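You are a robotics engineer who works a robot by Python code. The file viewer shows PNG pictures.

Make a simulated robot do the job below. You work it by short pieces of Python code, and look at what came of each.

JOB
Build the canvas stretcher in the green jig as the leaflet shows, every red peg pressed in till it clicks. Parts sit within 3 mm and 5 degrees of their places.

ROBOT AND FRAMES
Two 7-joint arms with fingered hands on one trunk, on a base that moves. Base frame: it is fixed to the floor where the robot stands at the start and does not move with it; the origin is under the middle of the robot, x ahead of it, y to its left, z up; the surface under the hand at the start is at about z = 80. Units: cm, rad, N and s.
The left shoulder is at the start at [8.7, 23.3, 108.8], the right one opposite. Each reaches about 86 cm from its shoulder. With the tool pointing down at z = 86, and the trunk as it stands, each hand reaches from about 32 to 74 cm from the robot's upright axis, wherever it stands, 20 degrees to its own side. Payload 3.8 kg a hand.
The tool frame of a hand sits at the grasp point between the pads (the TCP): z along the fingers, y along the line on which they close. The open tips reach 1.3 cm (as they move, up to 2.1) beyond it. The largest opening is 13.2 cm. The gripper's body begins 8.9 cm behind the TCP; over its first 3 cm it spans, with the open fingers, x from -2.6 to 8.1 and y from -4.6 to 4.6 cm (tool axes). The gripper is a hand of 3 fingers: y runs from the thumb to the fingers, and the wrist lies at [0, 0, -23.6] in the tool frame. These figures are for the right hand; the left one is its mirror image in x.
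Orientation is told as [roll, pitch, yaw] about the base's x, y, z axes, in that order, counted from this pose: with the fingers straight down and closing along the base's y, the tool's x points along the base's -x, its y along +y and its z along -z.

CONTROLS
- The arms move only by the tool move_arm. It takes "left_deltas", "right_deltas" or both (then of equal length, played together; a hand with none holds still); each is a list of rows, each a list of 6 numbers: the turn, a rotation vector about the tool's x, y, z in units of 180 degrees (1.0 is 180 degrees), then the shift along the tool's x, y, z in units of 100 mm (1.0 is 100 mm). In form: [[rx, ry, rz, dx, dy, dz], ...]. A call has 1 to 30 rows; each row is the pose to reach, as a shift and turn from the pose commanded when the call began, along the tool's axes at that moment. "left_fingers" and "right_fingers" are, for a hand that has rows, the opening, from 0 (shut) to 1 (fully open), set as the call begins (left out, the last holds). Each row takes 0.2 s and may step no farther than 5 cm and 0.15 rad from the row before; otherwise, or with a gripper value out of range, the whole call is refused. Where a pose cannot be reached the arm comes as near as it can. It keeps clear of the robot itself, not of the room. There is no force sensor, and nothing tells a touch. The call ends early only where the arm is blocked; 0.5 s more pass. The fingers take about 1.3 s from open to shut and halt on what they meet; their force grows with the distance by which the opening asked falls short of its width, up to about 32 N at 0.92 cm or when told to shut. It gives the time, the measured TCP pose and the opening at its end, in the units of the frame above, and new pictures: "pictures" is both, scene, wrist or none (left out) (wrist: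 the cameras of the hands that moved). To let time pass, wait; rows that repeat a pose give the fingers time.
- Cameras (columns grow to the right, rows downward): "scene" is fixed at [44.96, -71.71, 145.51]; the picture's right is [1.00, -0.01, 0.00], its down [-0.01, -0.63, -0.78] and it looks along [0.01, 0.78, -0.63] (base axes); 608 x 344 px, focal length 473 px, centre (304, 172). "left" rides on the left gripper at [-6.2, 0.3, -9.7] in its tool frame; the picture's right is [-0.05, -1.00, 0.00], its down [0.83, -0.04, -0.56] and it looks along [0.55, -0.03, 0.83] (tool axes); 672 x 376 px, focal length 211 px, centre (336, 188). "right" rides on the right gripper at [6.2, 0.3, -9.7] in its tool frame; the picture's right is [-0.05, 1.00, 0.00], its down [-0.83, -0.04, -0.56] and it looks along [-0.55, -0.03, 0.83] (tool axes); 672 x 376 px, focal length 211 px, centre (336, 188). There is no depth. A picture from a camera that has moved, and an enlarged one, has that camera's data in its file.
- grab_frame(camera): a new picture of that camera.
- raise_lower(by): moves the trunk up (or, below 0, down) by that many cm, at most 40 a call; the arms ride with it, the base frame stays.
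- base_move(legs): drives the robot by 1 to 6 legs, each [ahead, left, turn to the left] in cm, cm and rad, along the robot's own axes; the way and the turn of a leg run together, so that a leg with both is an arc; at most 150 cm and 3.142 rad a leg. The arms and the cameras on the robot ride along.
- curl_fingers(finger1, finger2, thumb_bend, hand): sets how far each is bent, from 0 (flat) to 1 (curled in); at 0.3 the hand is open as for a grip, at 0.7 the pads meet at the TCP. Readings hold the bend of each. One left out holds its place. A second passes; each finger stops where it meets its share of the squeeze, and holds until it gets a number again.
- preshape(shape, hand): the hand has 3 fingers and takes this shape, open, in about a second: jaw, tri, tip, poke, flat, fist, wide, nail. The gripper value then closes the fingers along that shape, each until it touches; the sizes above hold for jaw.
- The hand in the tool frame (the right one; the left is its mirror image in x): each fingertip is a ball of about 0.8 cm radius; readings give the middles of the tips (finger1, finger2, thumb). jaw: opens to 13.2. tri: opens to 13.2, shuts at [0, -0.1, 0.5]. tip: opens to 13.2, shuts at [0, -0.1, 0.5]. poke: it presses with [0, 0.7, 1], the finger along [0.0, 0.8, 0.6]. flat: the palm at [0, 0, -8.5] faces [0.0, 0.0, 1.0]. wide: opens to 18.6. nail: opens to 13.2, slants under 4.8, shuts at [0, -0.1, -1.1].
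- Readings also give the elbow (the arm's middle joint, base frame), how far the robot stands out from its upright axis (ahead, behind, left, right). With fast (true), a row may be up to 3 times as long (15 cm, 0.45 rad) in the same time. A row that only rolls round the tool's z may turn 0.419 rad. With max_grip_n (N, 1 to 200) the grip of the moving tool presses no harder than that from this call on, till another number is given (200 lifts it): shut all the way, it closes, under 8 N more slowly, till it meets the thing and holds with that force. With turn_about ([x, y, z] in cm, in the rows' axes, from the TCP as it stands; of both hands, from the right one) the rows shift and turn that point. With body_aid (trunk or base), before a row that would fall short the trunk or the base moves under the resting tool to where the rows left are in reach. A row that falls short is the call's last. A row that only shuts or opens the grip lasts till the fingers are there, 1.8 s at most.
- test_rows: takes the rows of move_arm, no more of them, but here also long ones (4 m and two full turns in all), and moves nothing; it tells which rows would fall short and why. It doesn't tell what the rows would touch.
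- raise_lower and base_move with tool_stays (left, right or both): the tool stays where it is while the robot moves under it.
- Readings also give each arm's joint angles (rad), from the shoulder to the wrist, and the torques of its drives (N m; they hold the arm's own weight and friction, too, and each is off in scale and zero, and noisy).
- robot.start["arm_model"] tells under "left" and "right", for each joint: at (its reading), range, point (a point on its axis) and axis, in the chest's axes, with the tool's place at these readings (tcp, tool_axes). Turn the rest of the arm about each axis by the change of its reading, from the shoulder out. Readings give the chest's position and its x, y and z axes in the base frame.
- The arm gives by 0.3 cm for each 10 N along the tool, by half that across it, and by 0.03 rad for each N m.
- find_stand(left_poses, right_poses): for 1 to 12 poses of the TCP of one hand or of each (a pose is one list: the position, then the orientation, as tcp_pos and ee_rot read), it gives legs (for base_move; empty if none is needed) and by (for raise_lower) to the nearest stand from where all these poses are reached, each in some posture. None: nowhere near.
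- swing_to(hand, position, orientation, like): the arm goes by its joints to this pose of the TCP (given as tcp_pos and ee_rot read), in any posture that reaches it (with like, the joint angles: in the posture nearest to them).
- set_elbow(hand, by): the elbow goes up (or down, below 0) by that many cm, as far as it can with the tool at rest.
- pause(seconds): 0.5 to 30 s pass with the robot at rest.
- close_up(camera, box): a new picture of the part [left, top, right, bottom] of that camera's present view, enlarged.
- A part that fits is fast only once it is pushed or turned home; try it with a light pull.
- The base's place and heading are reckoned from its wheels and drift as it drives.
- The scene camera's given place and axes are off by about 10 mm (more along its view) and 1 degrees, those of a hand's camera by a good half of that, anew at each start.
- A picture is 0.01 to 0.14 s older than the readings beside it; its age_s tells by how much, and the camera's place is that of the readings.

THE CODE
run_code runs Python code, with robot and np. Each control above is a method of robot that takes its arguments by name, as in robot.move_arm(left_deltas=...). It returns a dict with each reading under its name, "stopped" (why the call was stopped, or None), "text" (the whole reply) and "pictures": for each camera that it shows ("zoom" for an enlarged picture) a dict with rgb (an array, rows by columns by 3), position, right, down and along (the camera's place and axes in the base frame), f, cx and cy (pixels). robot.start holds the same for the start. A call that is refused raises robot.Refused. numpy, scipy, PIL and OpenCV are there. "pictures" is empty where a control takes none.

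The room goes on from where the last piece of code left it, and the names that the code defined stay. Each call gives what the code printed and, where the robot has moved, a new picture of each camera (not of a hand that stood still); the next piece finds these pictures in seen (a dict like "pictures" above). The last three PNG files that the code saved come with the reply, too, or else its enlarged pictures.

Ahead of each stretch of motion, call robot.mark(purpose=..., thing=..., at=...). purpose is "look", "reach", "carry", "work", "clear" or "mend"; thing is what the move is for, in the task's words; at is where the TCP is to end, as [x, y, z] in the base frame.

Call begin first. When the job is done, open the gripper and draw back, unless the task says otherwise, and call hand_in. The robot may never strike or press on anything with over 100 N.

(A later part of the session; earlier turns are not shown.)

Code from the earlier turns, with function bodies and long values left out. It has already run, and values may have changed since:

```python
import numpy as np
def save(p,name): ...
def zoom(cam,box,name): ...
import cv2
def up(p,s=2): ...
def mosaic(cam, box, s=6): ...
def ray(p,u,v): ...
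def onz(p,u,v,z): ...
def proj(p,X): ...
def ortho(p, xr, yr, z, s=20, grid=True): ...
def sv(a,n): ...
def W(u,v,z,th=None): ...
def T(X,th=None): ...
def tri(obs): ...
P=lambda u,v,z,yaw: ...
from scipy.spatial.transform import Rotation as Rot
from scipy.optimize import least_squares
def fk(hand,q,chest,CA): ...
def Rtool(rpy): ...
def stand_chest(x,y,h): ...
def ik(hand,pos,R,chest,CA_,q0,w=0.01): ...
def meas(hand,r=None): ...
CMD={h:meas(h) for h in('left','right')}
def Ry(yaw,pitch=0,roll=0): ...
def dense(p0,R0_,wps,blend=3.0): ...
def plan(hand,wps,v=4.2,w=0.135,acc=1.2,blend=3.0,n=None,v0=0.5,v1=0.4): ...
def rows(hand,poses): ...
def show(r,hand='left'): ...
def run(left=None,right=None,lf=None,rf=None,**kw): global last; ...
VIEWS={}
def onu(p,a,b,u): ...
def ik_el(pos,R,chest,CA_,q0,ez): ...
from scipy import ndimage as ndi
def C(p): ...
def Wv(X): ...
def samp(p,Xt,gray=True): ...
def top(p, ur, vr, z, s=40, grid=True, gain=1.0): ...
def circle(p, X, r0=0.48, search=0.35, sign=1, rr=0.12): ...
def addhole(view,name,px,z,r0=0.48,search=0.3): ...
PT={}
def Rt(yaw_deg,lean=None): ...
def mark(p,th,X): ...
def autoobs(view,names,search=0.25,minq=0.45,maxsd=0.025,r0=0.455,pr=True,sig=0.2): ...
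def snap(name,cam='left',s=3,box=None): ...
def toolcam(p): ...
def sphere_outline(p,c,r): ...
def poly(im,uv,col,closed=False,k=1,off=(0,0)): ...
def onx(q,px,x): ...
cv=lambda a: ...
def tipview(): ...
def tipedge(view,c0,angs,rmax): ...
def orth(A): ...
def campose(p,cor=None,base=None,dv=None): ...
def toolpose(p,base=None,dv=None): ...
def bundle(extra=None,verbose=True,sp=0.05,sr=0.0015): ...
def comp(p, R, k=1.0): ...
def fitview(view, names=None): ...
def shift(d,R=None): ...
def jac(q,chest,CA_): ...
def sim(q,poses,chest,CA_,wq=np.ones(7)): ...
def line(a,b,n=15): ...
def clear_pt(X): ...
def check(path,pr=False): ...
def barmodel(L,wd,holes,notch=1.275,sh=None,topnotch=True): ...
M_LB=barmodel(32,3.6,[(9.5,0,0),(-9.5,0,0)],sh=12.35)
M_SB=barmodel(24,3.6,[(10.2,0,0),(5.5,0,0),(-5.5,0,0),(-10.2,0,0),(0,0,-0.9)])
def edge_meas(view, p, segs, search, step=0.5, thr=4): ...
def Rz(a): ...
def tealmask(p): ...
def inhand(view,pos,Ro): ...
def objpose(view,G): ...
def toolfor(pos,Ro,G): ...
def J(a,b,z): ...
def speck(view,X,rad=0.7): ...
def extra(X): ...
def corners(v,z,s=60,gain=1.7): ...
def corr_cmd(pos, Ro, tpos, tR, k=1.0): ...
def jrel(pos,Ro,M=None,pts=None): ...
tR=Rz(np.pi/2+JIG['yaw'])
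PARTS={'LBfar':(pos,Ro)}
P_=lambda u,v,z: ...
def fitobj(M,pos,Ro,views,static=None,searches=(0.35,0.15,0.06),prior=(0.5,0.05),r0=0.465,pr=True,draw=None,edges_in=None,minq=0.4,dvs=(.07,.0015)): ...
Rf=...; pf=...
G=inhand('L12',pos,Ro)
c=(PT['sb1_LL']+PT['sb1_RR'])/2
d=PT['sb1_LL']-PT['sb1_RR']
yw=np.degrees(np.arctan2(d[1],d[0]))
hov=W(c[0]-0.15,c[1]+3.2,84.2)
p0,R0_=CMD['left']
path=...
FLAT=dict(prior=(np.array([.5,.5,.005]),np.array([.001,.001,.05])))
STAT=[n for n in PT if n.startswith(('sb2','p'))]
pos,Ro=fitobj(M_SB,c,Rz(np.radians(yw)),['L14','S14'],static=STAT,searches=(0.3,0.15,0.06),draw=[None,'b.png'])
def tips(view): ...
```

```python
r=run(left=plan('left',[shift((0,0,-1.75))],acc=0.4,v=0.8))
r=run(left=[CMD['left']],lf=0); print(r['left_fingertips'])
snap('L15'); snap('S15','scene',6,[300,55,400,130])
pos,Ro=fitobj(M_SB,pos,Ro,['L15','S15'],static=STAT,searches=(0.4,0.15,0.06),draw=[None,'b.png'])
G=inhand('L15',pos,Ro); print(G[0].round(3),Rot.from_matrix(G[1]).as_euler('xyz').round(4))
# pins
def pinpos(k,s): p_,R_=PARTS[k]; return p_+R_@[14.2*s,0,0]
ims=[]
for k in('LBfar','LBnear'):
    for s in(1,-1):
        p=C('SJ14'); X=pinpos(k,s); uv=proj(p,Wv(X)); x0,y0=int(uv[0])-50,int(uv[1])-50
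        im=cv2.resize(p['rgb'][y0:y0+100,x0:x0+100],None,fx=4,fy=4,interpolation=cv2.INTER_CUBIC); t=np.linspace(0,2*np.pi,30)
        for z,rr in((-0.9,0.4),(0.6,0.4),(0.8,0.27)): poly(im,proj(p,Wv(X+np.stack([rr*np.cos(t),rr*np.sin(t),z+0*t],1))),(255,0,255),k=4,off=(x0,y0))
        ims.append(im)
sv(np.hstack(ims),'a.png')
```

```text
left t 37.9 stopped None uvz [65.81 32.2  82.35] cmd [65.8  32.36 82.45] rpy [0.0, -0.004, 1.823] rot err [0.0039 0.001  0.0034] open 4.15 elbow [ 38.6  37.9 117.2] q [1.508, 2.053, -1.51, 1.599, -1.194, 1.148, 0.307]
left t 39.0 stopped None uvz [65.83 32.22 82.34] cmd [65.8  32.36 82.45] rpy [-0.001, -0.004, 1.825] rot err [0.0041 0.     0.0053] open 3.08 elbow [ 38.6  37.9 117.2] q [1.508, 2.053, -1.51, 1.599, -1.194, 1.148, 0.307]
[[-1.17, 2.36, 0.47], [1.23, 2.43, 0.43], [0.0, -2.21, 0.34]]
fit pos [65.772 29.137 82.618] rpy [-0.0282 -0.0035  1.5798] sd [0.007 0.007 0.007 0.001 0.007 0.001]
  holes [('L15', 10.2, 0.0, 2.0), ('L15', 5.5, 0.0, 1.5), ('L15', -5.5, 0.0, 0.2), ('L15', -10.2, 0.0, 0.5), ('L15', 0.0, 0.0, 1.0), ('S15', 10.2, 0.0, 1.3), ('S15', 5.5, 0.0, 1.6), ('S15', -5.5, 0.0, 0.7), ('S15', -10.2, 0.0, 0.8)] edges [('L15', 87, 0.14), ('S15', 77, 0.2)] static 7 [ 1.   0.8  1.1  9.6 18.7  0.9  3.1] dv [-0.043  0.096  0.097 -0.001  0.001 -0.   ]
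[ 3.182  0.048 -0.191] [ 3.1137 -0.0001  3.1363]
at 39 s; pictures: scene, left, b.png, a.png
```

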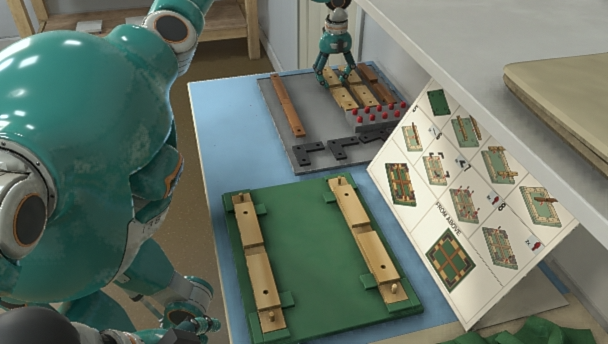

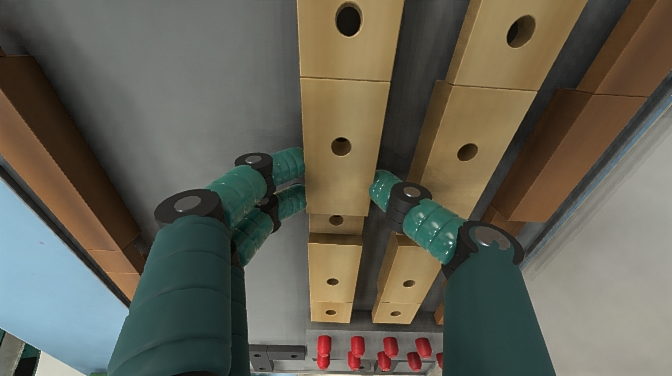

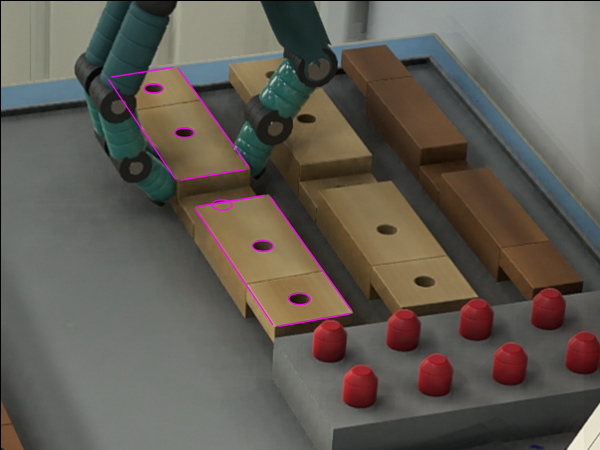

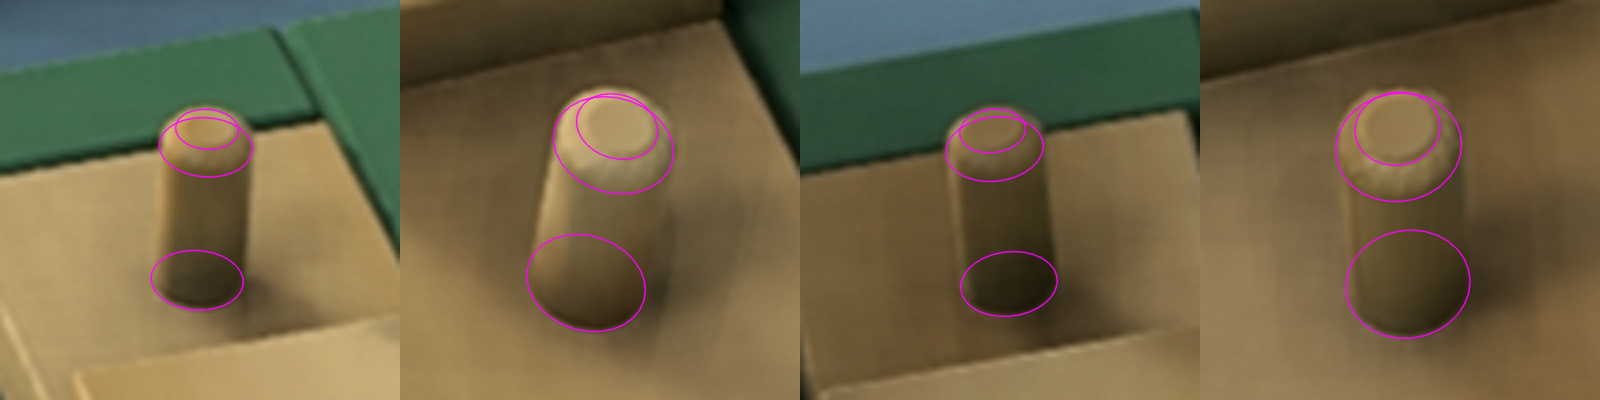

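```python
def pintarget(s,dz):
    a,b=pinpos('LBfar',s),pinpos('LBnear',s); d=a-b
    return (a+b)/2+[0,0,dz],Rz(np.arctan2(d[1],d[0]))
for k,n in(('LBfar','F'),('LBnear','N')):
    p_,R_=PARTS[k]; PT[n+'_L']=p_+R_@[9.5,0,0]; PT[n+'_R']=p_+R_@[-9.5,0,0]
JS=['F_L','F_R','N_L','N_R']
p1,R1_=toolfor(*pintarget(1,2.3),G)
p0,R0_=CMD['left']
path=plan('left',[(p0+[0,0,5.2],R0_),(W(54,16,88),Rt(55)),(p1+[0,0,2.5],R1_),(p1,R1_)],blend=[3,8,2.5])
check(path)
mark('carry','first short bar',p1)
r=run(left=path)
snap('L16'); snap('S16','scene',6,[215,140,380,240])
pos,Ro=fitobj(M_SB,*objpose('L16',G),['L16','S16'],static=JS,draw=['a.png','b.png'],searches=(0.5,0.3,0.15,0.06))
G=inhand('L16',pos,Ro); print(G[0].round(3),Rot.from_matrix(G[1]).as_euler('xyz').round(4))
def pinerr(pos,Ro,s):
    print('hole bottom - pin top: far',(pos+Ro@[10.2,0,-0.9]-pinpos('LBfar',s)-[0,0,.8]).round(3),'near',(pos+Ro@[-10.2,0,-0.9]-pinpos('LBnear',s)-[0,0,.8]).round(3))
pinerr(pos,Ro,1)
```

```text
check 17 {'shelf': 2.3, 'bracket': 8.2, 'leaflet': 11.3, 'wall': 13.4, 'joint': 0.12, 'err': 0} end elbow [ 54.9  17.7 109.7] [ 1.83  1.19 -1.2   2.28 -1.5   1.57  0.39]
left t 43.0 stopped None uvz [ 46.12 -10.38  85.41] cmd [ 45.96 -10.15  85.55] rpy [0.026, -0.001, 0.234] rot err [-0.0016 -0.0015 -0.0011] open 3.08 elbow [ 54.8  17.5 110.7] q [1.869, 1.19, -1.258, 2.272, -1.494, 1.536, 0.386]
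fit pos [ 42.911 -10.125  85.715] rpy [-0.0114 -0.013  -0.0098] sd [0.005 0.009 0.008 0.004 0.001 0.001]
  holes [('L16', 10.2, 0.0, 2.2), ('L16', 5.5, 0.0, 1.7), ('L16', -5.5, 0.0, 0.3), ('L16', -10.2, 0.0, 0.4), ('L16', 0.0, 0.0, 0.4), ('S16', 10.2, 0.0, 0.7), ('S16', -5.5, 0.0, 0.4), ('S16', -10.2, 0.0, 0.4), ('S16', 0.0, 0.0, 0.1)] edges [('L16', 66, 0.36), ('S16', 83, 0.13)] static 3 [0.8 0.2 0.2] dv [-0.053  0.154  0.133  0.     0.     0.   ]
[ 3.192  0.05  -0.173] [3.1037 0.012  3.1355]
hole bottom - pin top: far [ 0.142 -0.077  0.709] near [ 0.138 -0.072  0.442]
at 43 s; pictures: scene, left, a.png, b.png
```

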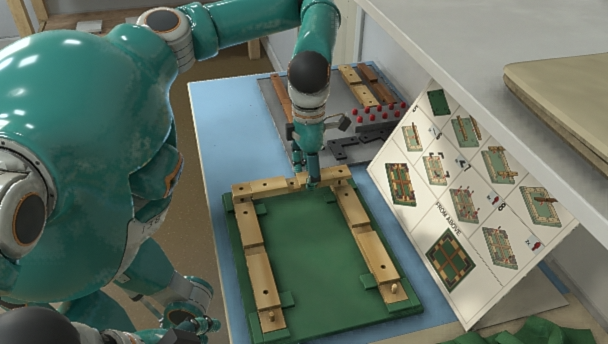

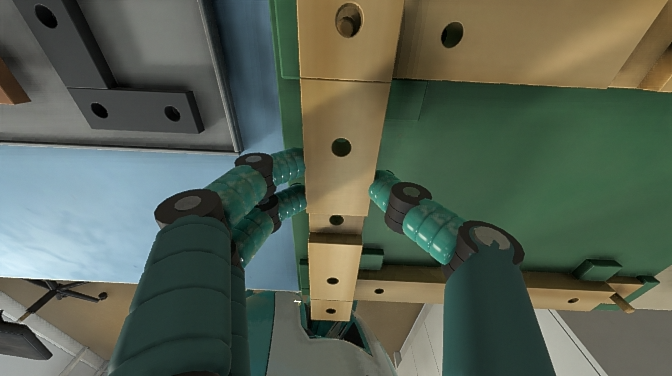

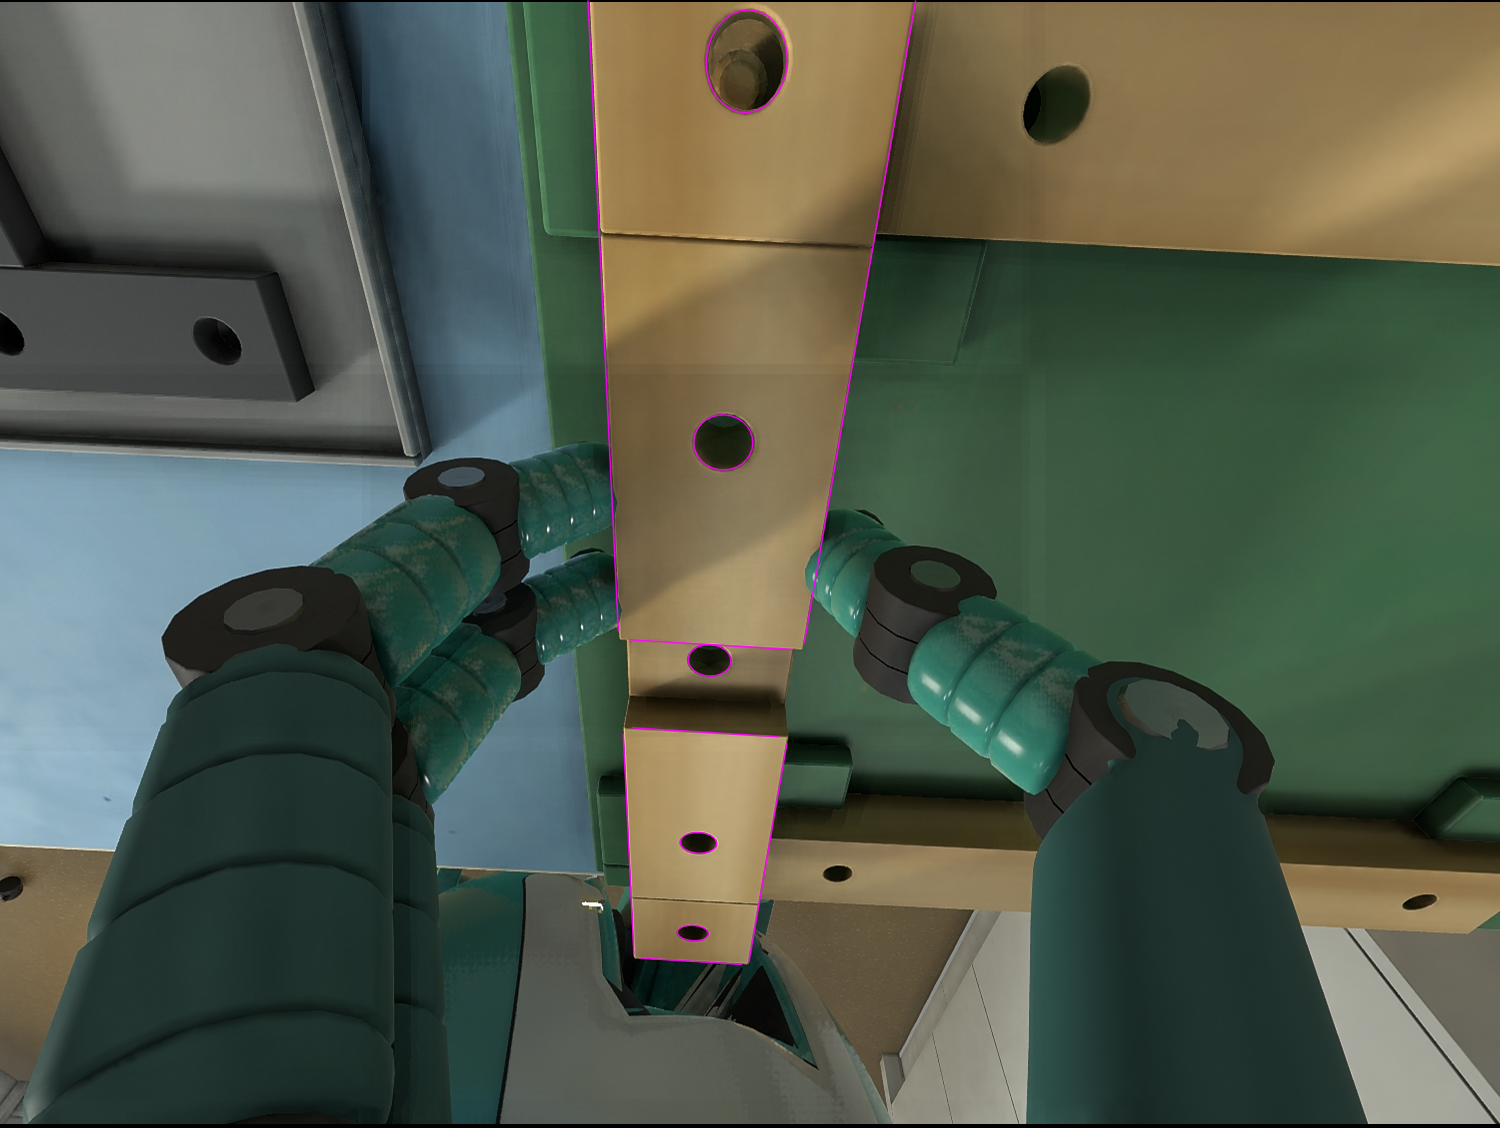

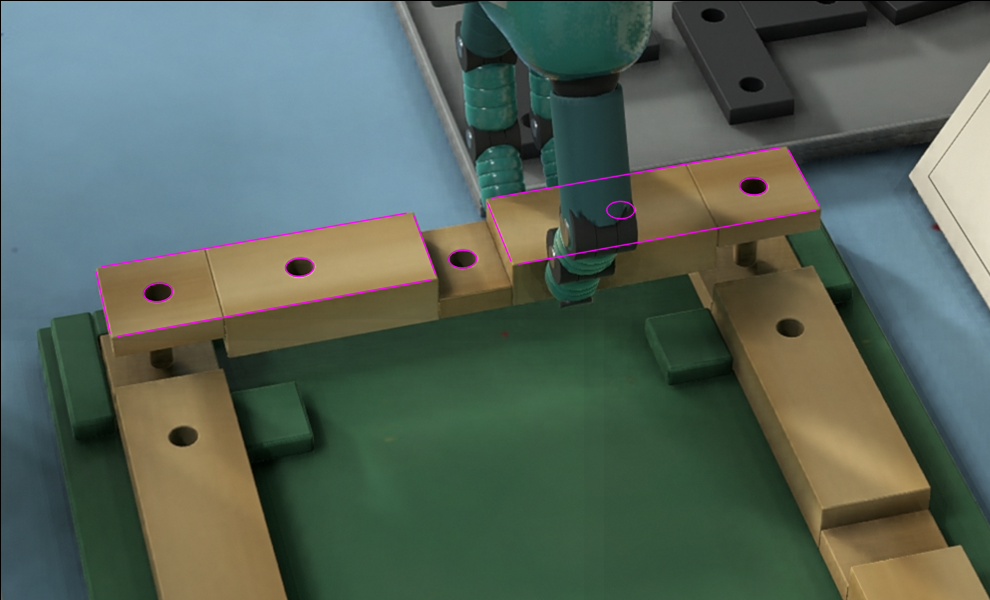

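```python
r=run(left=[shift((-0.14,0.075,-0.15)),shift((-0.14,0.075,-0.5)),shift((-0.14,0.075,-1.1))])
snap('L17'); snap('S17','scene',6,[215,140,380,240])
pos,Ro=fitobj(M_SB,*objpose('L17',G),['L17','S17'],static=JS,draw=[None,'b.png'],searches=(0.4,0.15,0.06))
pinerr(pos,Ro,1)
ef=pos+Ro@[10.2,0,-0.9]-pinpos('LBfar',1)-[0,0,.8]; en=pos+Ro@[-10.2,0,-0.9]-pinpos('LBnear',1)-[0,0,.8]
if max(ef[2],en[2])<-0.25:
    e=(ef+en)/2; dz=pos[2]-83.44
    r=run(left=plan('left',[shift((-e[0],-e[1],-dz-0.03))],v=0.6,acc=0.3))
    snap('L18'); snap('S18','scene',6,[215,140,380,240])
    pos,Ro=fitobj(M_SB,*pintarget(1,0),['L18','S18'],static=JS,draw=[None,'b.png'],searches=(0.4,0.15,0.06))
    pinerr(pos,Ro,1); jrel(pos,Ro)
```

```text
left t 44.1 stopped None uvz [ 45.76 -10.19  84.41] cmd [ 45.82 -10.08  84.45] rpy [0.027, -0.002, 0.235] rot err [-0.0004 -0.0022 -0.0001] open 3.07 elbow [ 54.8  17.2 110.1] q [1.848, 1.187, -1.271, 2.283, -1.524, 1.525, 0.394]
fit pos [42.727 -9.999 84.658] rpy [-0.0065 -0.0125 -0.0101] sd [0.005 0.008 0.008 0.004 0.001 0.001]
  holes [('L17', 5.5, 0.0, 0.7), ('L17', -5.5, 0.0, 0.2), ('L17', -10.2, 0.0, 0.2), ('L17', 0.0, 0.0, 0.5), ('S17', 10.2, 0.0, 0.5), ('S17', -5.5, 0.0, 0.4), ('S17', -10.2, 0.0, 0.4), ('S17', 0.0, 0.0, 0.0)] edges [('L17', 68, 0.22), ('S17', 86, 0.13)] static 3 [0.2 0.2 0.1] dv [ 0.115  0.141  0.074  0.     0.    -0.   ]
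hole bottom - pin top: far [-0.042  0.052 -0.353] near [-0.046  0.061 -0.61 ]
left t 45.0 stopped None uvz [ 45.9  -10.35  83.11] cmd [ 45.87 -10.13  83.2 ] rpy [0.026, -0.005, 0.236] rot err [-0.0006 -0.0054  0.0009] open 3.08 elbow [ 54.8  17.7 109.2] q [1.82, 1.178, -1.285, 2.278, -1.562, 1.51, 0.394]
fit pos [ 42.837 -10.043  83.445] rpy [-0.0053 -0.0003 -0.0099] sd [0.005 0.008 0.007 0.005 0.001 0.001]
  holes [('L18', 5.5, 0.0, 1.4), ('L18', -5.5, 0.0, 0.2), ('L18', -10.2, 0.0, 0.5), ('L18', 0.0, 0.0, 0.4), ('S18', 10.2, 0.0, 0.5), ('S18', -5.5, 0.0, 0.6), ('S18', -10.2, 0.0, 1.1), ('S18', 0.0, 0.0, 0.4)] edges [('L18', 68, 0.27), ('S18', 78, 0.1)] static 3 [0.6 0.2 0.2] dv [ 0.04   0.237  0.094 -0.001  0.002 -0.   ]
hole bottom - pin top: far [ 0.058  0.01  -1.689] near [ 0.052  0.017 -1.698]
in jig: centre [ 0.055 14.197  1.795] rpy [-0.0053 -0.0003 -0.0041]
at 45 s; pictures: scene, left, b.png
```

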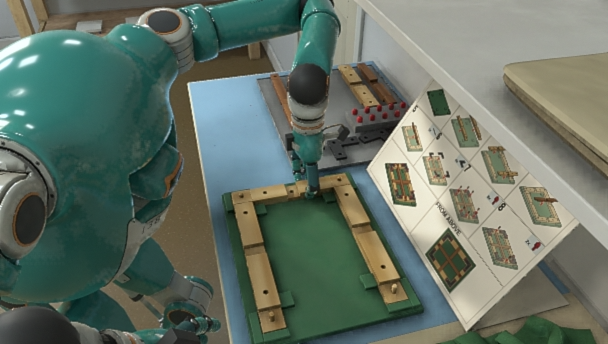

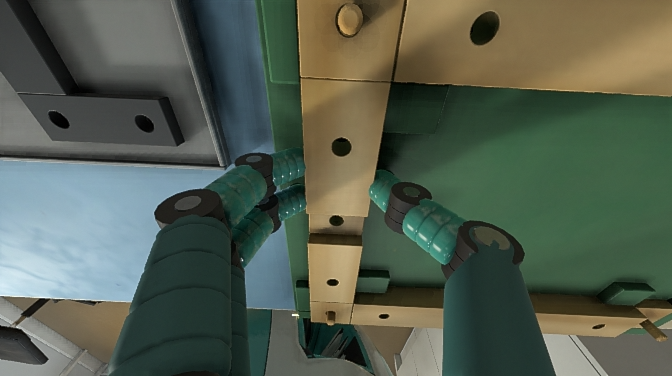

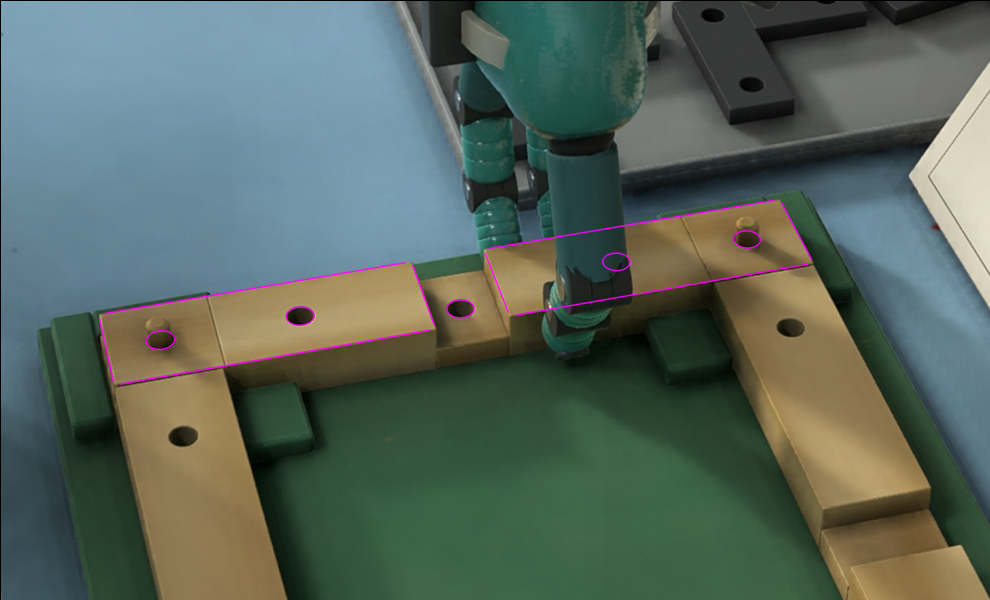

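```python
PARTS['SBleft']=(pos,Ro)
c=(PT['sb2_LL']+PT['sb2_RR'])/2; d=PT['sb2_LL']-PT['sb2_RR']; yw=np.degrees(np.arctan2(d[1],d[0])); print(c,yw)
hov=W(c[0]-0.05,c[1]+3.2,84.2)
p0,R0_=CMD['left']
path=[CMD['left']]+plan('left',[(p0+[0,0,4.0],R0_),(W(62,20,87.3),Rt(70)),(hov+[0,0,2.5],Rt(yw)),(hov,Rt(yw))],blend=[2.5,6,2.5])
w=check(path); assert min(w['shelf'],w['bracket'])>1
mark('reach','second short bar',hov+[0,0,-1.75])
r=run(left=path,lf=4.4/13.2)
snap('L19'); snap('S19','scene',6,[300,55,400,130]); snap('SJ19','scene',6,[210,160,440,344])
for k,M in(('LBfar',M_LB),('LBnear',M_LB),('SBleft',barmodel(24,3.6,[(5.5,0,0),(-5.5,0,0),(0,0,-0.9)]))):
    p_,R_=PARTS[k]; p_=np.r_[p_[:2],83.44]; R_=Rz(np.arctan2(R_[1,0],R_[0,0]))
    PARTS[k]=fitobj(M,p_,R_,['SJ19'],searches=(0.2,0.1,0.06),pr=False,**FLAT); jrel(*PARTS[k],pts=[(14.2,0,0),(-14.2,0,0)] if k[0]=='L' else [])
STAT=[n for n in PT if n.startswith(('p',))]
pos,Ro=fitobj(M_SB,c,Rz(np.radians(yw)),['L19','S19'],static=STAT,searches=(0.3,0.15,0.06),draw=[None,'b.png'],prior=(np.array([.3,.3,.01]),np.array([.005,.002,.05])))
tips('L19')
```

```text
[71.75141436 29.15277114 82.53455487] 89.92386487778128
check 19 {'shelf': 3.1, 'bracket': 6.5, 'leaflet': 9.7, 'wall': 7.5, 'joint': 0.19, 'err': 0} end elbow [ 42.8  35.7 114.9] [ 1.55  1.89 -1.45  1.3  -1.19  1.3   0.21]
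left t 50.1 stopped None uvz [71.84 32.15 84.27] cmd [71.7  32.35 84.2 ] rpy [0.003, 0.001, 1.816] rot err [-0.0017  0.0027 -0.0035] open 4.49 elbow [ 43.2  35.9 114.5] q [1.515, 1.881, -1.403, 1.295, -1.192, 1.304, 0.208]
in jig: centre [10.167 -0.059  1.79 ] rpy [-0.0001  0.0002  1.5668] [10.22 14.14  1.79] [ 10.11 -14.26   1.79]
in jig: centre [-10.171   0.017   1.79 ] rpy [-0.     -0.      1.5726] [-10.2   14.22   1.79] [-10.15 -14.18   1.79]
in jig: centre [ 0.057 14.197  1.79 ] rpy [-0.0003  0.0001 -0.0047]
fit pos [71.8   29.141 82.539] rpy [-0.0006  0.0003  1.5591] sd [0.009 0.017 0.008 0.001 0.002 0.001]
  holes [('L19', 10.2, 0.0, 2.0), ('L19', 5.5, 0.0, 0.9), ('L19', -5.5, 0.0, 0.5), ('L19', -10.2, 0.0, 0.2), ('L19', 0.0, 0.0, 0.1), ('S19', 10.2, 0.0, 0.3), ('S19', 5.5, 0.0, 0.6), ('S19', -5.5, 0.0, 0.3), ('S19', -10.2, 0.0, 0.1)] edges [('L19', 94, 0.08), ('S19', 84, 0.08)] static 3 [0.4 0.3 0.2] dv [-0.022  0.043 -0.075  0.     0.    -0.001]
tool [71.83 32.19 84.2 ] tips [[68.84, 33.35, 83.73], [68.84, 31.0, 83.61], [74.95, 32.13, 83.7]]
at 50 s; pictures: scene, left, b.png
```

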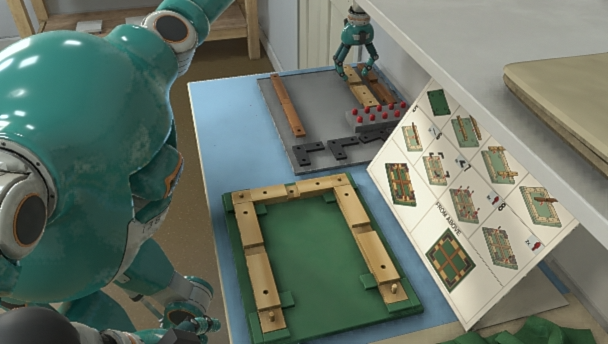

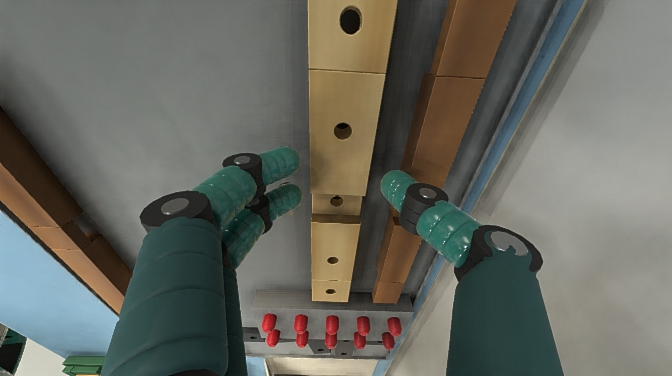

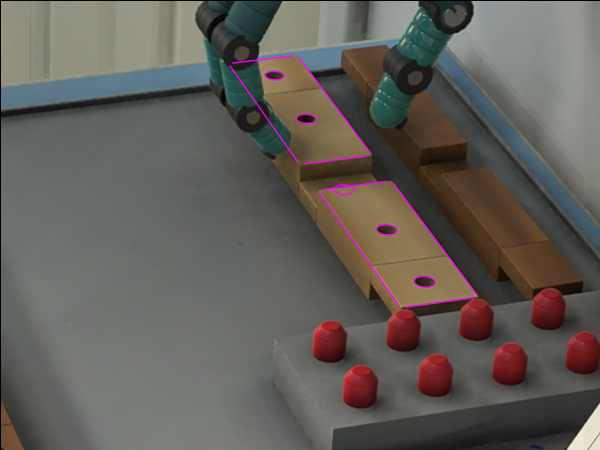

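```python
r=run(left=plan('left',[shift((-0.1,0.1,-0.4)),shift((-0.1,0.1,-1.8))],acc=0.4,v=0.8,blend=0.2))
r=run(left=[CMD['left']],lf=0); print(r['left_fingertips'])
snap('L20'); snap('S20','scene',6,[300,55,400,130])
pos,Ro=fitobj(M_SB,pos,Ro,['L20','S20'],searches=(0.4,0.15,0.06))
G=inhand('L20',pos,Ro); print(G[0].round(3),Rot.from_matrix(G[1]).as_euler('xyz').round(4))
assert 2.8<r['left_opening']<3.6
G=(G[0],Rot.from_rotvec([0,0,0]).as_matrix()@G[1])
p1,R1_=toolfor(*pintarget(-1,2.3),G)
p0,R0_=CMD['left']
path=plan('left',[(p0+[0,0,5.2],R0_),(W(55,14,88),Rt(60)),(W(46,-15,88),Rt(15)),(p1+[0,0,2.2],R1_),(p1,R1_)],blend=[3,8,8,2.2])
w=check(path); assert min(w['shelf'],w['bracket'])>1
mark('carry','second short bar',p1)
r=run(left=path)
snap('L21'); snap('S21','scene',6,[235,230,435,344])
pos,Ro=fitobj(M_SB,*objpose('L21',G),['L21','S21'],static=JS,draw=[None,'b.png'],searches=(0.5,0.3,0.15,0.06))
G=inhand('L21',pos,Ro); print(G[0].round(3),Rot.from_matrix(G[1]).as_euler('xyz').round(4))
pinerr(pos,Ro,-1)
```

```text
left t 51.1 stopped None uvz [71.72 32.38 82.57] cmd [71.6  32.45 82.4 ] rpy [0.002, 0.001, 1.816] rot err [-0.0015  0.0017 -0.0035] open 4.49 elbow [ 43.3  35.7 114.4] q [1.482, 1.873, -1.419, 1.297, -1.178, 1.253, 0.201]
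left t 52.5 stopped None uvz [71.72 32.4  82.56] cmd [71.6  32.45 82.4 ] rpy [0.002, 0.001, 1.816] rot err [-0.0015  0.0017 -0.0035] open 3.22 elbow [ 43.3  35.7 114.4] q [1.482, 1.873, -1.421, 1.297, -1.178, 1.253, 0.201]
[[-1.17, 2.28, 0.56], [1.22, 2.33, 0.51], [-0.06, -2.4, 0.28]]
fit pos [71.768 29.091 82.625] rpy [-0.0206 -0.0033  1.5572] sd [0.024 0.056 0.033 0.001 0.006 0.001]
  holes [('L20', 10.2, 0.0, 2.5), ('L20', 5.5, 0.0, 0.8), ('L20', -5.5, 0.0, 0.5), ('L20', -10.2, 0.0, 0.1), ('L20', 0.0, 0.0, 0.4), ('S20', 10.2, 0.0, 0.4), ('S20', 5.5, 0.0, 1.1), ('S20', -5.5, 0.0, 0.2), ('S20', -10.2, 0.0, 0.1)] edges [('L20', 85, 0.13), ('S20', 77, 0.1)] static 0 [] dv [-0.018 -0.014 -0.038  0.001  0.    -0.001]
[ 3.303 -0.091 -0.102] [ 3.1189  0.0037 -3.1338]
check 23 {'shelf': 2.5, 'bracket': 6.4, 'leaflet': 11.0, 'wall': 7.6, 'joint': 0.17, 'err': 0} end elbow [ 48.9  -9.1 108.6] [ 2.07  0.34 -1.29  1.2  -1.56  1.61  0.19]
left t 57.6 stopped None uvz [ 45.78 -38.38  85.35] cmd [ 45.9  -38.37  85.63] rpy [0.022, 0.005, 0.252] rot err [-0.001   0.0012  0.0036] open 3.16 elbow [ 48.8  -9.2 108.8] q [2.072, 0.333, -1.307, 1.187, -1.541, 1.597, 0.192]
fit pos [ 42.606 -38.426  85.384] rpy [-0.0157 -0.0475 -0.0007] sd [0.005 0.009 0.013 0.004 0.001 0.001]
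  holes [('L21', 10.2, 0.0, 1.8), ('L21', 5.5, 0.0, 1.2), ('L21', -5.5, 0.0, 0.3), ('L21', -10.2, 0.0, 0.4), ('S21', 10.2, 0.0, 0.6), ('S21', -5.5, 0.0, 0.3), ('S21', -10.2, 0.0, 0.4), ('S21', 0.0, 0.0, 0.3)] edges [('L21', 81, 0.32), ('S21', 85, 0.2)] static 3 [0.2 0.5 0.4] dv [ 0.116  0.104  0.108  0.001  0.001 -0.002]
[ 3.309 -0.122  0.09 ] [3.1024 0.0531 3.1411]
hole bottom - pin top: far [0.111 0.11  0.726] near [-0.011 -0.07  -0.239]
at 58 s; pictures: scene, left, b.png
```

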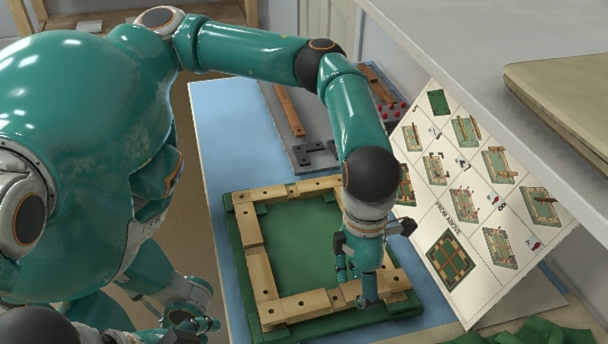

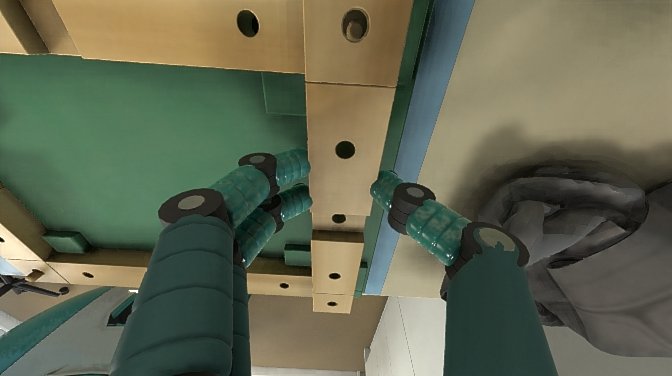

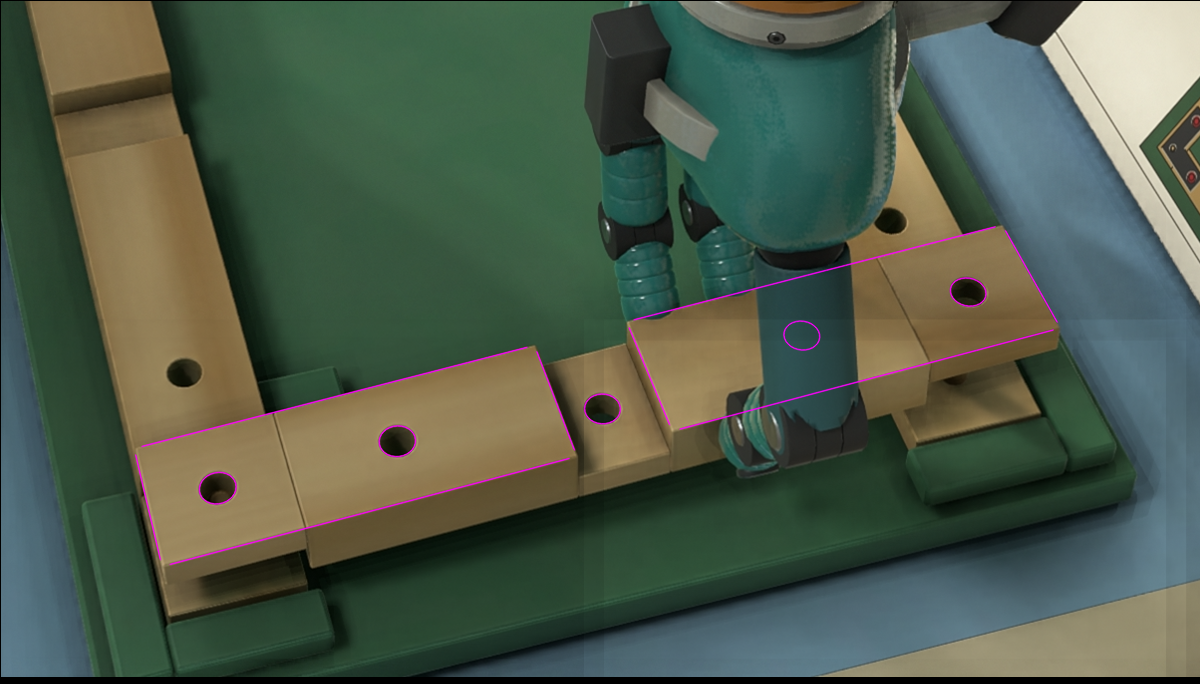

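```python
tp,tR2=pintarget(-1,1.15)
r=run(left=plan('left',[corr_cmd(pos,Ro,tp,tR2)],n=4))
snap('L22'); snap('S22','scene',6,[235,230,435,344])
pos,Ro=fitobj(M_SB,*objpose('L22',G),['L22','S22'],static=JS,draw=[None,'b.png'],searches=(0.4,0.15,0.06))
pinerr(pos,Ro,-1)
ef=pos+Ro@[10.2,0,-0.9]-pinpos('LBfar',-1)-[0,0,.8]; en=pos+Ro@[-10.2,0,-0.9]-pinpos('LBnear',-1)-[0,0,.8]
if max(ef[2],en[2])<-0.25:
    e=(ef+en)/2; dz=pos[2]-83.44
    r=run(left=plan('left',[shift((-e[0]*.6,-e[1]*.6,-dz+0.0))],v=0.6,acc=0.3))
    snap('L23'); snap('S23','scene',6,[235,230,435,344])
    pos,Ro=fitobj(M_SB,*pintarget(-1,0),['L23','S23'],static=JS,draw=[None,'b.png'],searches=(0.4,0.15,0.06))
    pinerr(pos,Ro,-1); jrel(pos,Ro)
```

```text
left t 58.6 stopped None uvz [ 46.03 -38.45  84.75] cmd [ 45.89 -38.43  84.69] rpy [0.035, 0.048, 0.244] rot err [-0.0025 -0.0038  0.0039] open 3.19 elbow [ 48.5  -9.6 108. ] q [2.054, 0.316, -1.302, 1.129, -1.518, 1.6, 0.14]
fit pos [ 42.714 -38.506  84.653] rpy [-0.0025 -0.0478 -0.0081] sd [0.005 0.009 0.013 0.004 0.001 0.001]
  holes [('L22', 10.2, 0.0, 2.0), ('L22', 5.5, 0.0, 1.2), ('L22', -5.5, 0.0, 0.2), ('L22', -10.2, 0.0, 0.5), ('S22', 10.2, 0.0, 0.6), ('S22', -5.5, 0.0, 0.7), ('S22', -10.2, 0.0, 0.9), ('S22', 0.0, 0.0, 0.8)] edges [('L22', 82, 0.34), ('S22', 84, 0.12)] static 3 [0.7 0.3 0.5] dv [-0.007  0.043 -0.044 -0.001 -0.001 -0.   ]
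hole bottom - pin top: far [ 0.218 -0.034 -0.001] near [ 0.097 -0.062 -0.973]
at 59 s; pictures: scene, left, b.png
```

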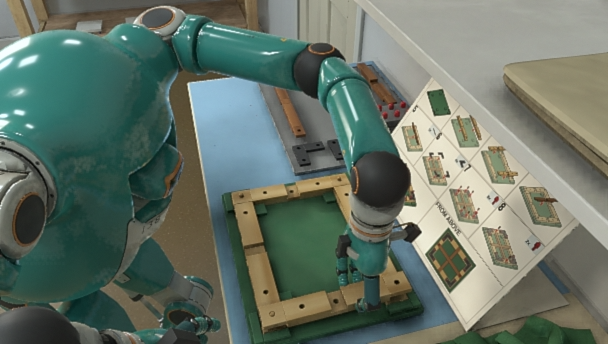

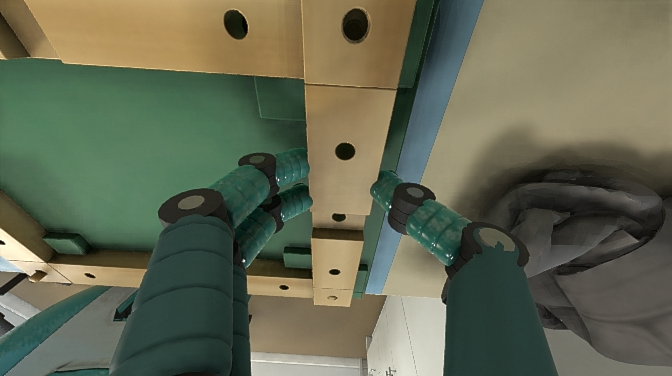

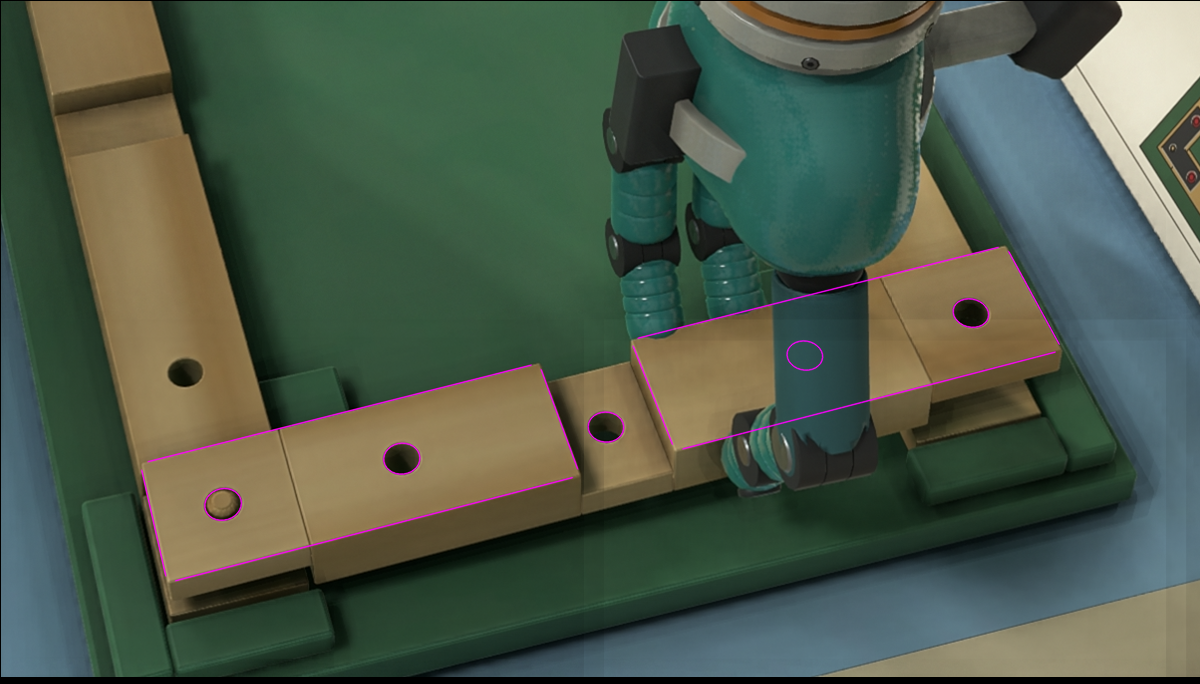

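```python
mark('mend','second short bar',shift((-0.2,0.03,-0.5))[0])
r=run(left=[shift((-0.1,0.02,0.12)),shift((-0.22,0.04,0.05)),shift((-0.22,0.04,-0.2)),shift((-0.2,0.04,-0.55))])
snap('L23'); snap('S23','scene',6,[235,230,435,344])
pos,Ro=fitobj(M_SB,pos+[-0.2,0,-0.45],Ro,['L23','S23'],static=JS,draw=[None,'b.png'],searches=(0.5,0.3,0.15,0.06))
pinerr(pos,Ro,-1)
```

```text
left t 59.7 stopped None uvz [ 45.84 -38.43  83.82] cmd [ 45.69 -38.39  84.14] rpy [0.039, 0.055, 0.245] rot err [-0.0003  0.004   0.0047] open 3.19 elbow [ 48.1  -9.5 107.7] q [2.042, 0.312, -1.307, 1.129, -1.522, 1.593, 0.14]
fit pos [ 42.574 -38.44   83.959] rpy [ 0.0064 -0.0049 -0.0101] sd [0.005 0.01  0.014 0.004 0.001 0.001]
  holes [('L23', 5.5, 0.0, 3.2), ('L23', -5.5, 0.0, 0.2), ('L23', -10.2, 0.0, 0.7), ('L23', 0.0, 0.0, 1.4), ('S23', 10.2, 0.0, 1.6), ('S23', -5.5, 0.0, 0.8), ('S23', -10.2, 0.0, 2.6), ('S23', 0.0, 0.0, 1.3)] edges [('L23', 81, 0.41), ('S23', 84, 0.2)] static 3 [3.5 1.8 0.3] dv [-0.048  0.089 -0.008  0.001  0.001 -0.002]
hole bottom - pin top: far [ 0.051  0.02  -1.134] near [-0.093  0.033 -1.23 ]
at 60 s; pictures: scene, left, b.png
```

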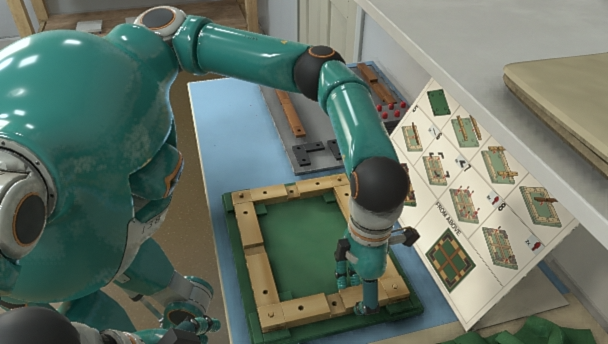

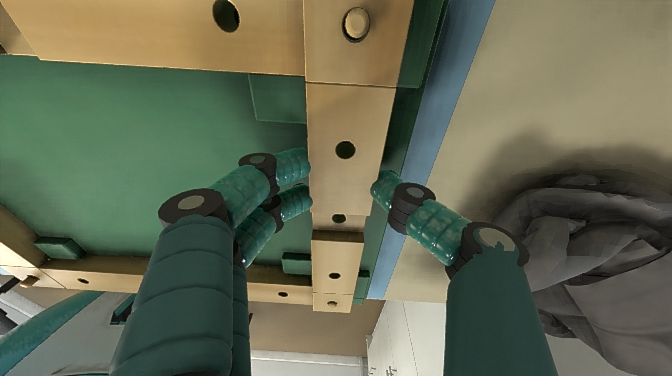

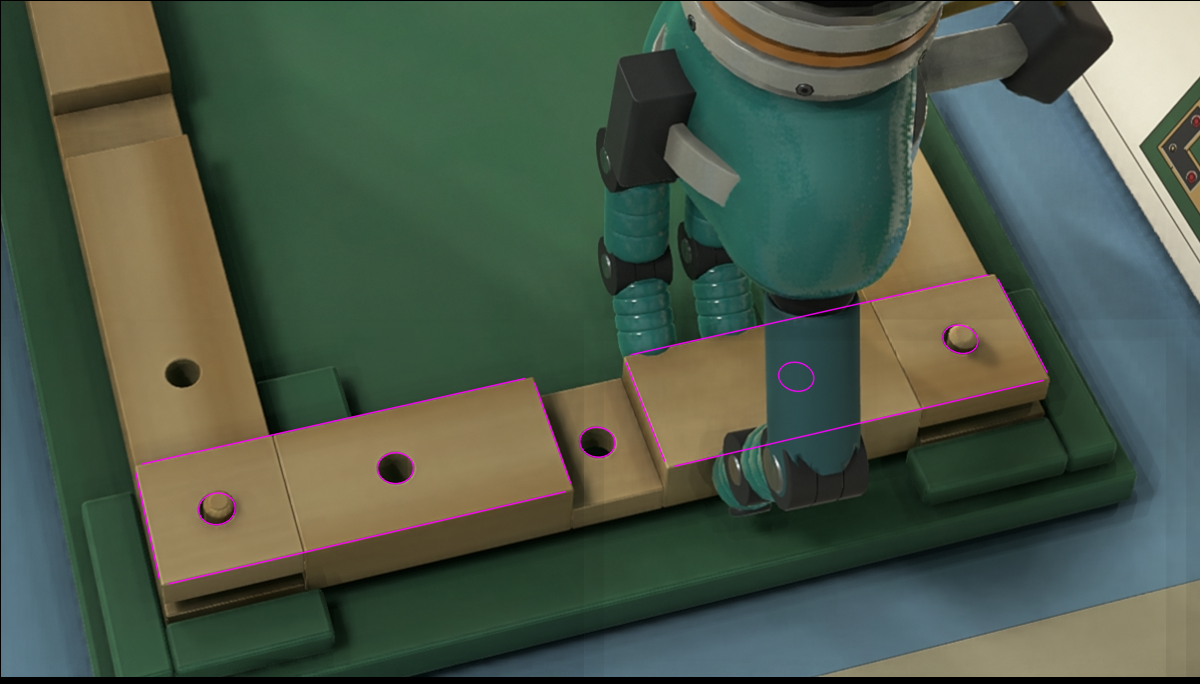

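```python
mark('carry','second short bar',shift((0.02,-0.01,-0.5))[0])
r=run(left=[shift((0.02,-0.01,-0.3)),shift((0.02,-0.01,-0.5))])
snap('L24'); snap('S24','scene',6,[235,230,435,344])
M_SB3=barmodel(24,3.6,[(5.5,0,0),(-5.5,0,0),(0,0,-0.9)])
pos,Ro=fitobj(M_SB3,*pintarget(-1,0),['L24','S24'],draw=[None,'b.png'],searches=(0.4,0.15,0.06))
jrel(pos,Ro); PARTS['SBright']=(pos,Ro)
def wallimg(v,u):
    g=np.arange(18,34,0.05); z=np.arange(88,81.5,-0.05); V,Z=np.meshgrid(g,z)
    I=np.log(samp(C(v),np.stack([np.full_like(V,u),V,Z],-1))+5); return I
def hp(I): return ndi.gaussian_filter(I,3)-ndi.gaussian_filter(I,14)
for a,b in(('L14','L19'),('L15','L20'),('L3','L19')):
    out=[]
    for u in np.arange(82.5,87,0.25):
        A,B=wallimg(a,u),wallimg(b,u); m=ndi.binary_erosion((A>4.3)&(B>4.3),iterations=25); A,B=np.clip(hp(A)[m],-.01,.01),np.clip(hp(B)[m],-.01,.01)
        out.append((float(u),round(float(np.corrcoef(A,B)[0,1]),2)) if m.sum()>100 else None)
    print(a,b,m.sum(),out)
sv(np.clip(np.vstack([hp(wallimg(v,84)) for v in('L3','L14','L19','L20')])*5000+128,0,255).astype(np.uint8).repeat(2,0).repeat(2,1),'a.png')
```

```text
left t 60.5 stopped None uvz [ 45.83 -38.32  83.49] cmd [ 45.71 -38.4   83.64] rpy [0.037, 0.053, 0.244] rot err [-0.0018  0.0016  0.0038] open 3.19 elbow [ 48.5  -9.4 107.4] q [2.035, 0.314, -1.311, 1.134, -1.527, 1.587, 0.14]
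fit pos [ 42.614 -38.371  83.568] rpy [ 0.0052 -0.0028 -0.0071] sd [0.011 0.029 0.042 0.004 0.001 0.001]
  holes [('L24', 5.5, 0.0, 0.4), ('L24', -5.5, 0.0, 0.4), ('L24', 0.0, 0.0, 0.5), ('S24', -5.5, 0.0, 0.2), ('S24', 0.0, 0.0, 0.2)] edges [('L24', 81, 0.16), ('S24', 82, 0.13)] static 0 [] dv [ 0.086  0.087  0.015 -0.    -0.     0.   ]
in jig: centre [ -0.004 -14.131   1.918] rpy [ 0.0052 -0.0028 -0.0013]
L14 L19 1526 [(82.5, -0.38), (82.75, -0.35), (83.0, -0.4), (83.25, -0.44), (83.5, -0.46), (83.75, -0.49), (84.0, -0.51), (84.25, -0.51), (84.5, -0.51), (84.75, -0.52), (85.0, -0.51), (85.25, -0.49), (85.5, -0.43), (85.75, -0.26), (86.0, -0.06), (86.25, 0.09), (86.5, 0.27), (86.75, 0.34)]
numpy/lib/_function_base_impl.py:3065: RuntimeWarning: invalid value encountered in divide
  c /= stddev[:, None]
numpy/lib/_function_base_impl.py:3066: RuntimeWarning: invalid value encountered in divide
  c /= stddev[None, :]
L15 L20 1735 [(82.5, -0.09), (82.75, -0.11), (83.0, -0.03), (83.25, nan), (83.5, nan), (83.75, nan), (84.0, nan), (84.25, nan), (84.5, nan), (84.75, nan), (85.0, nan), (85.25, nan), (85.5, nan), (85.75, -0.03), (86.0, -0.08), (86.25, -0.12), (86.5, -0.15), (86.75, -0.05)]
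L3 L19 0 [(82.5, nan), None, None, None, None, None, None, None, None, None, None, None, None, None, None, None, None, None]
at 61 s; pictures: scene, left, b.png, a.png
```

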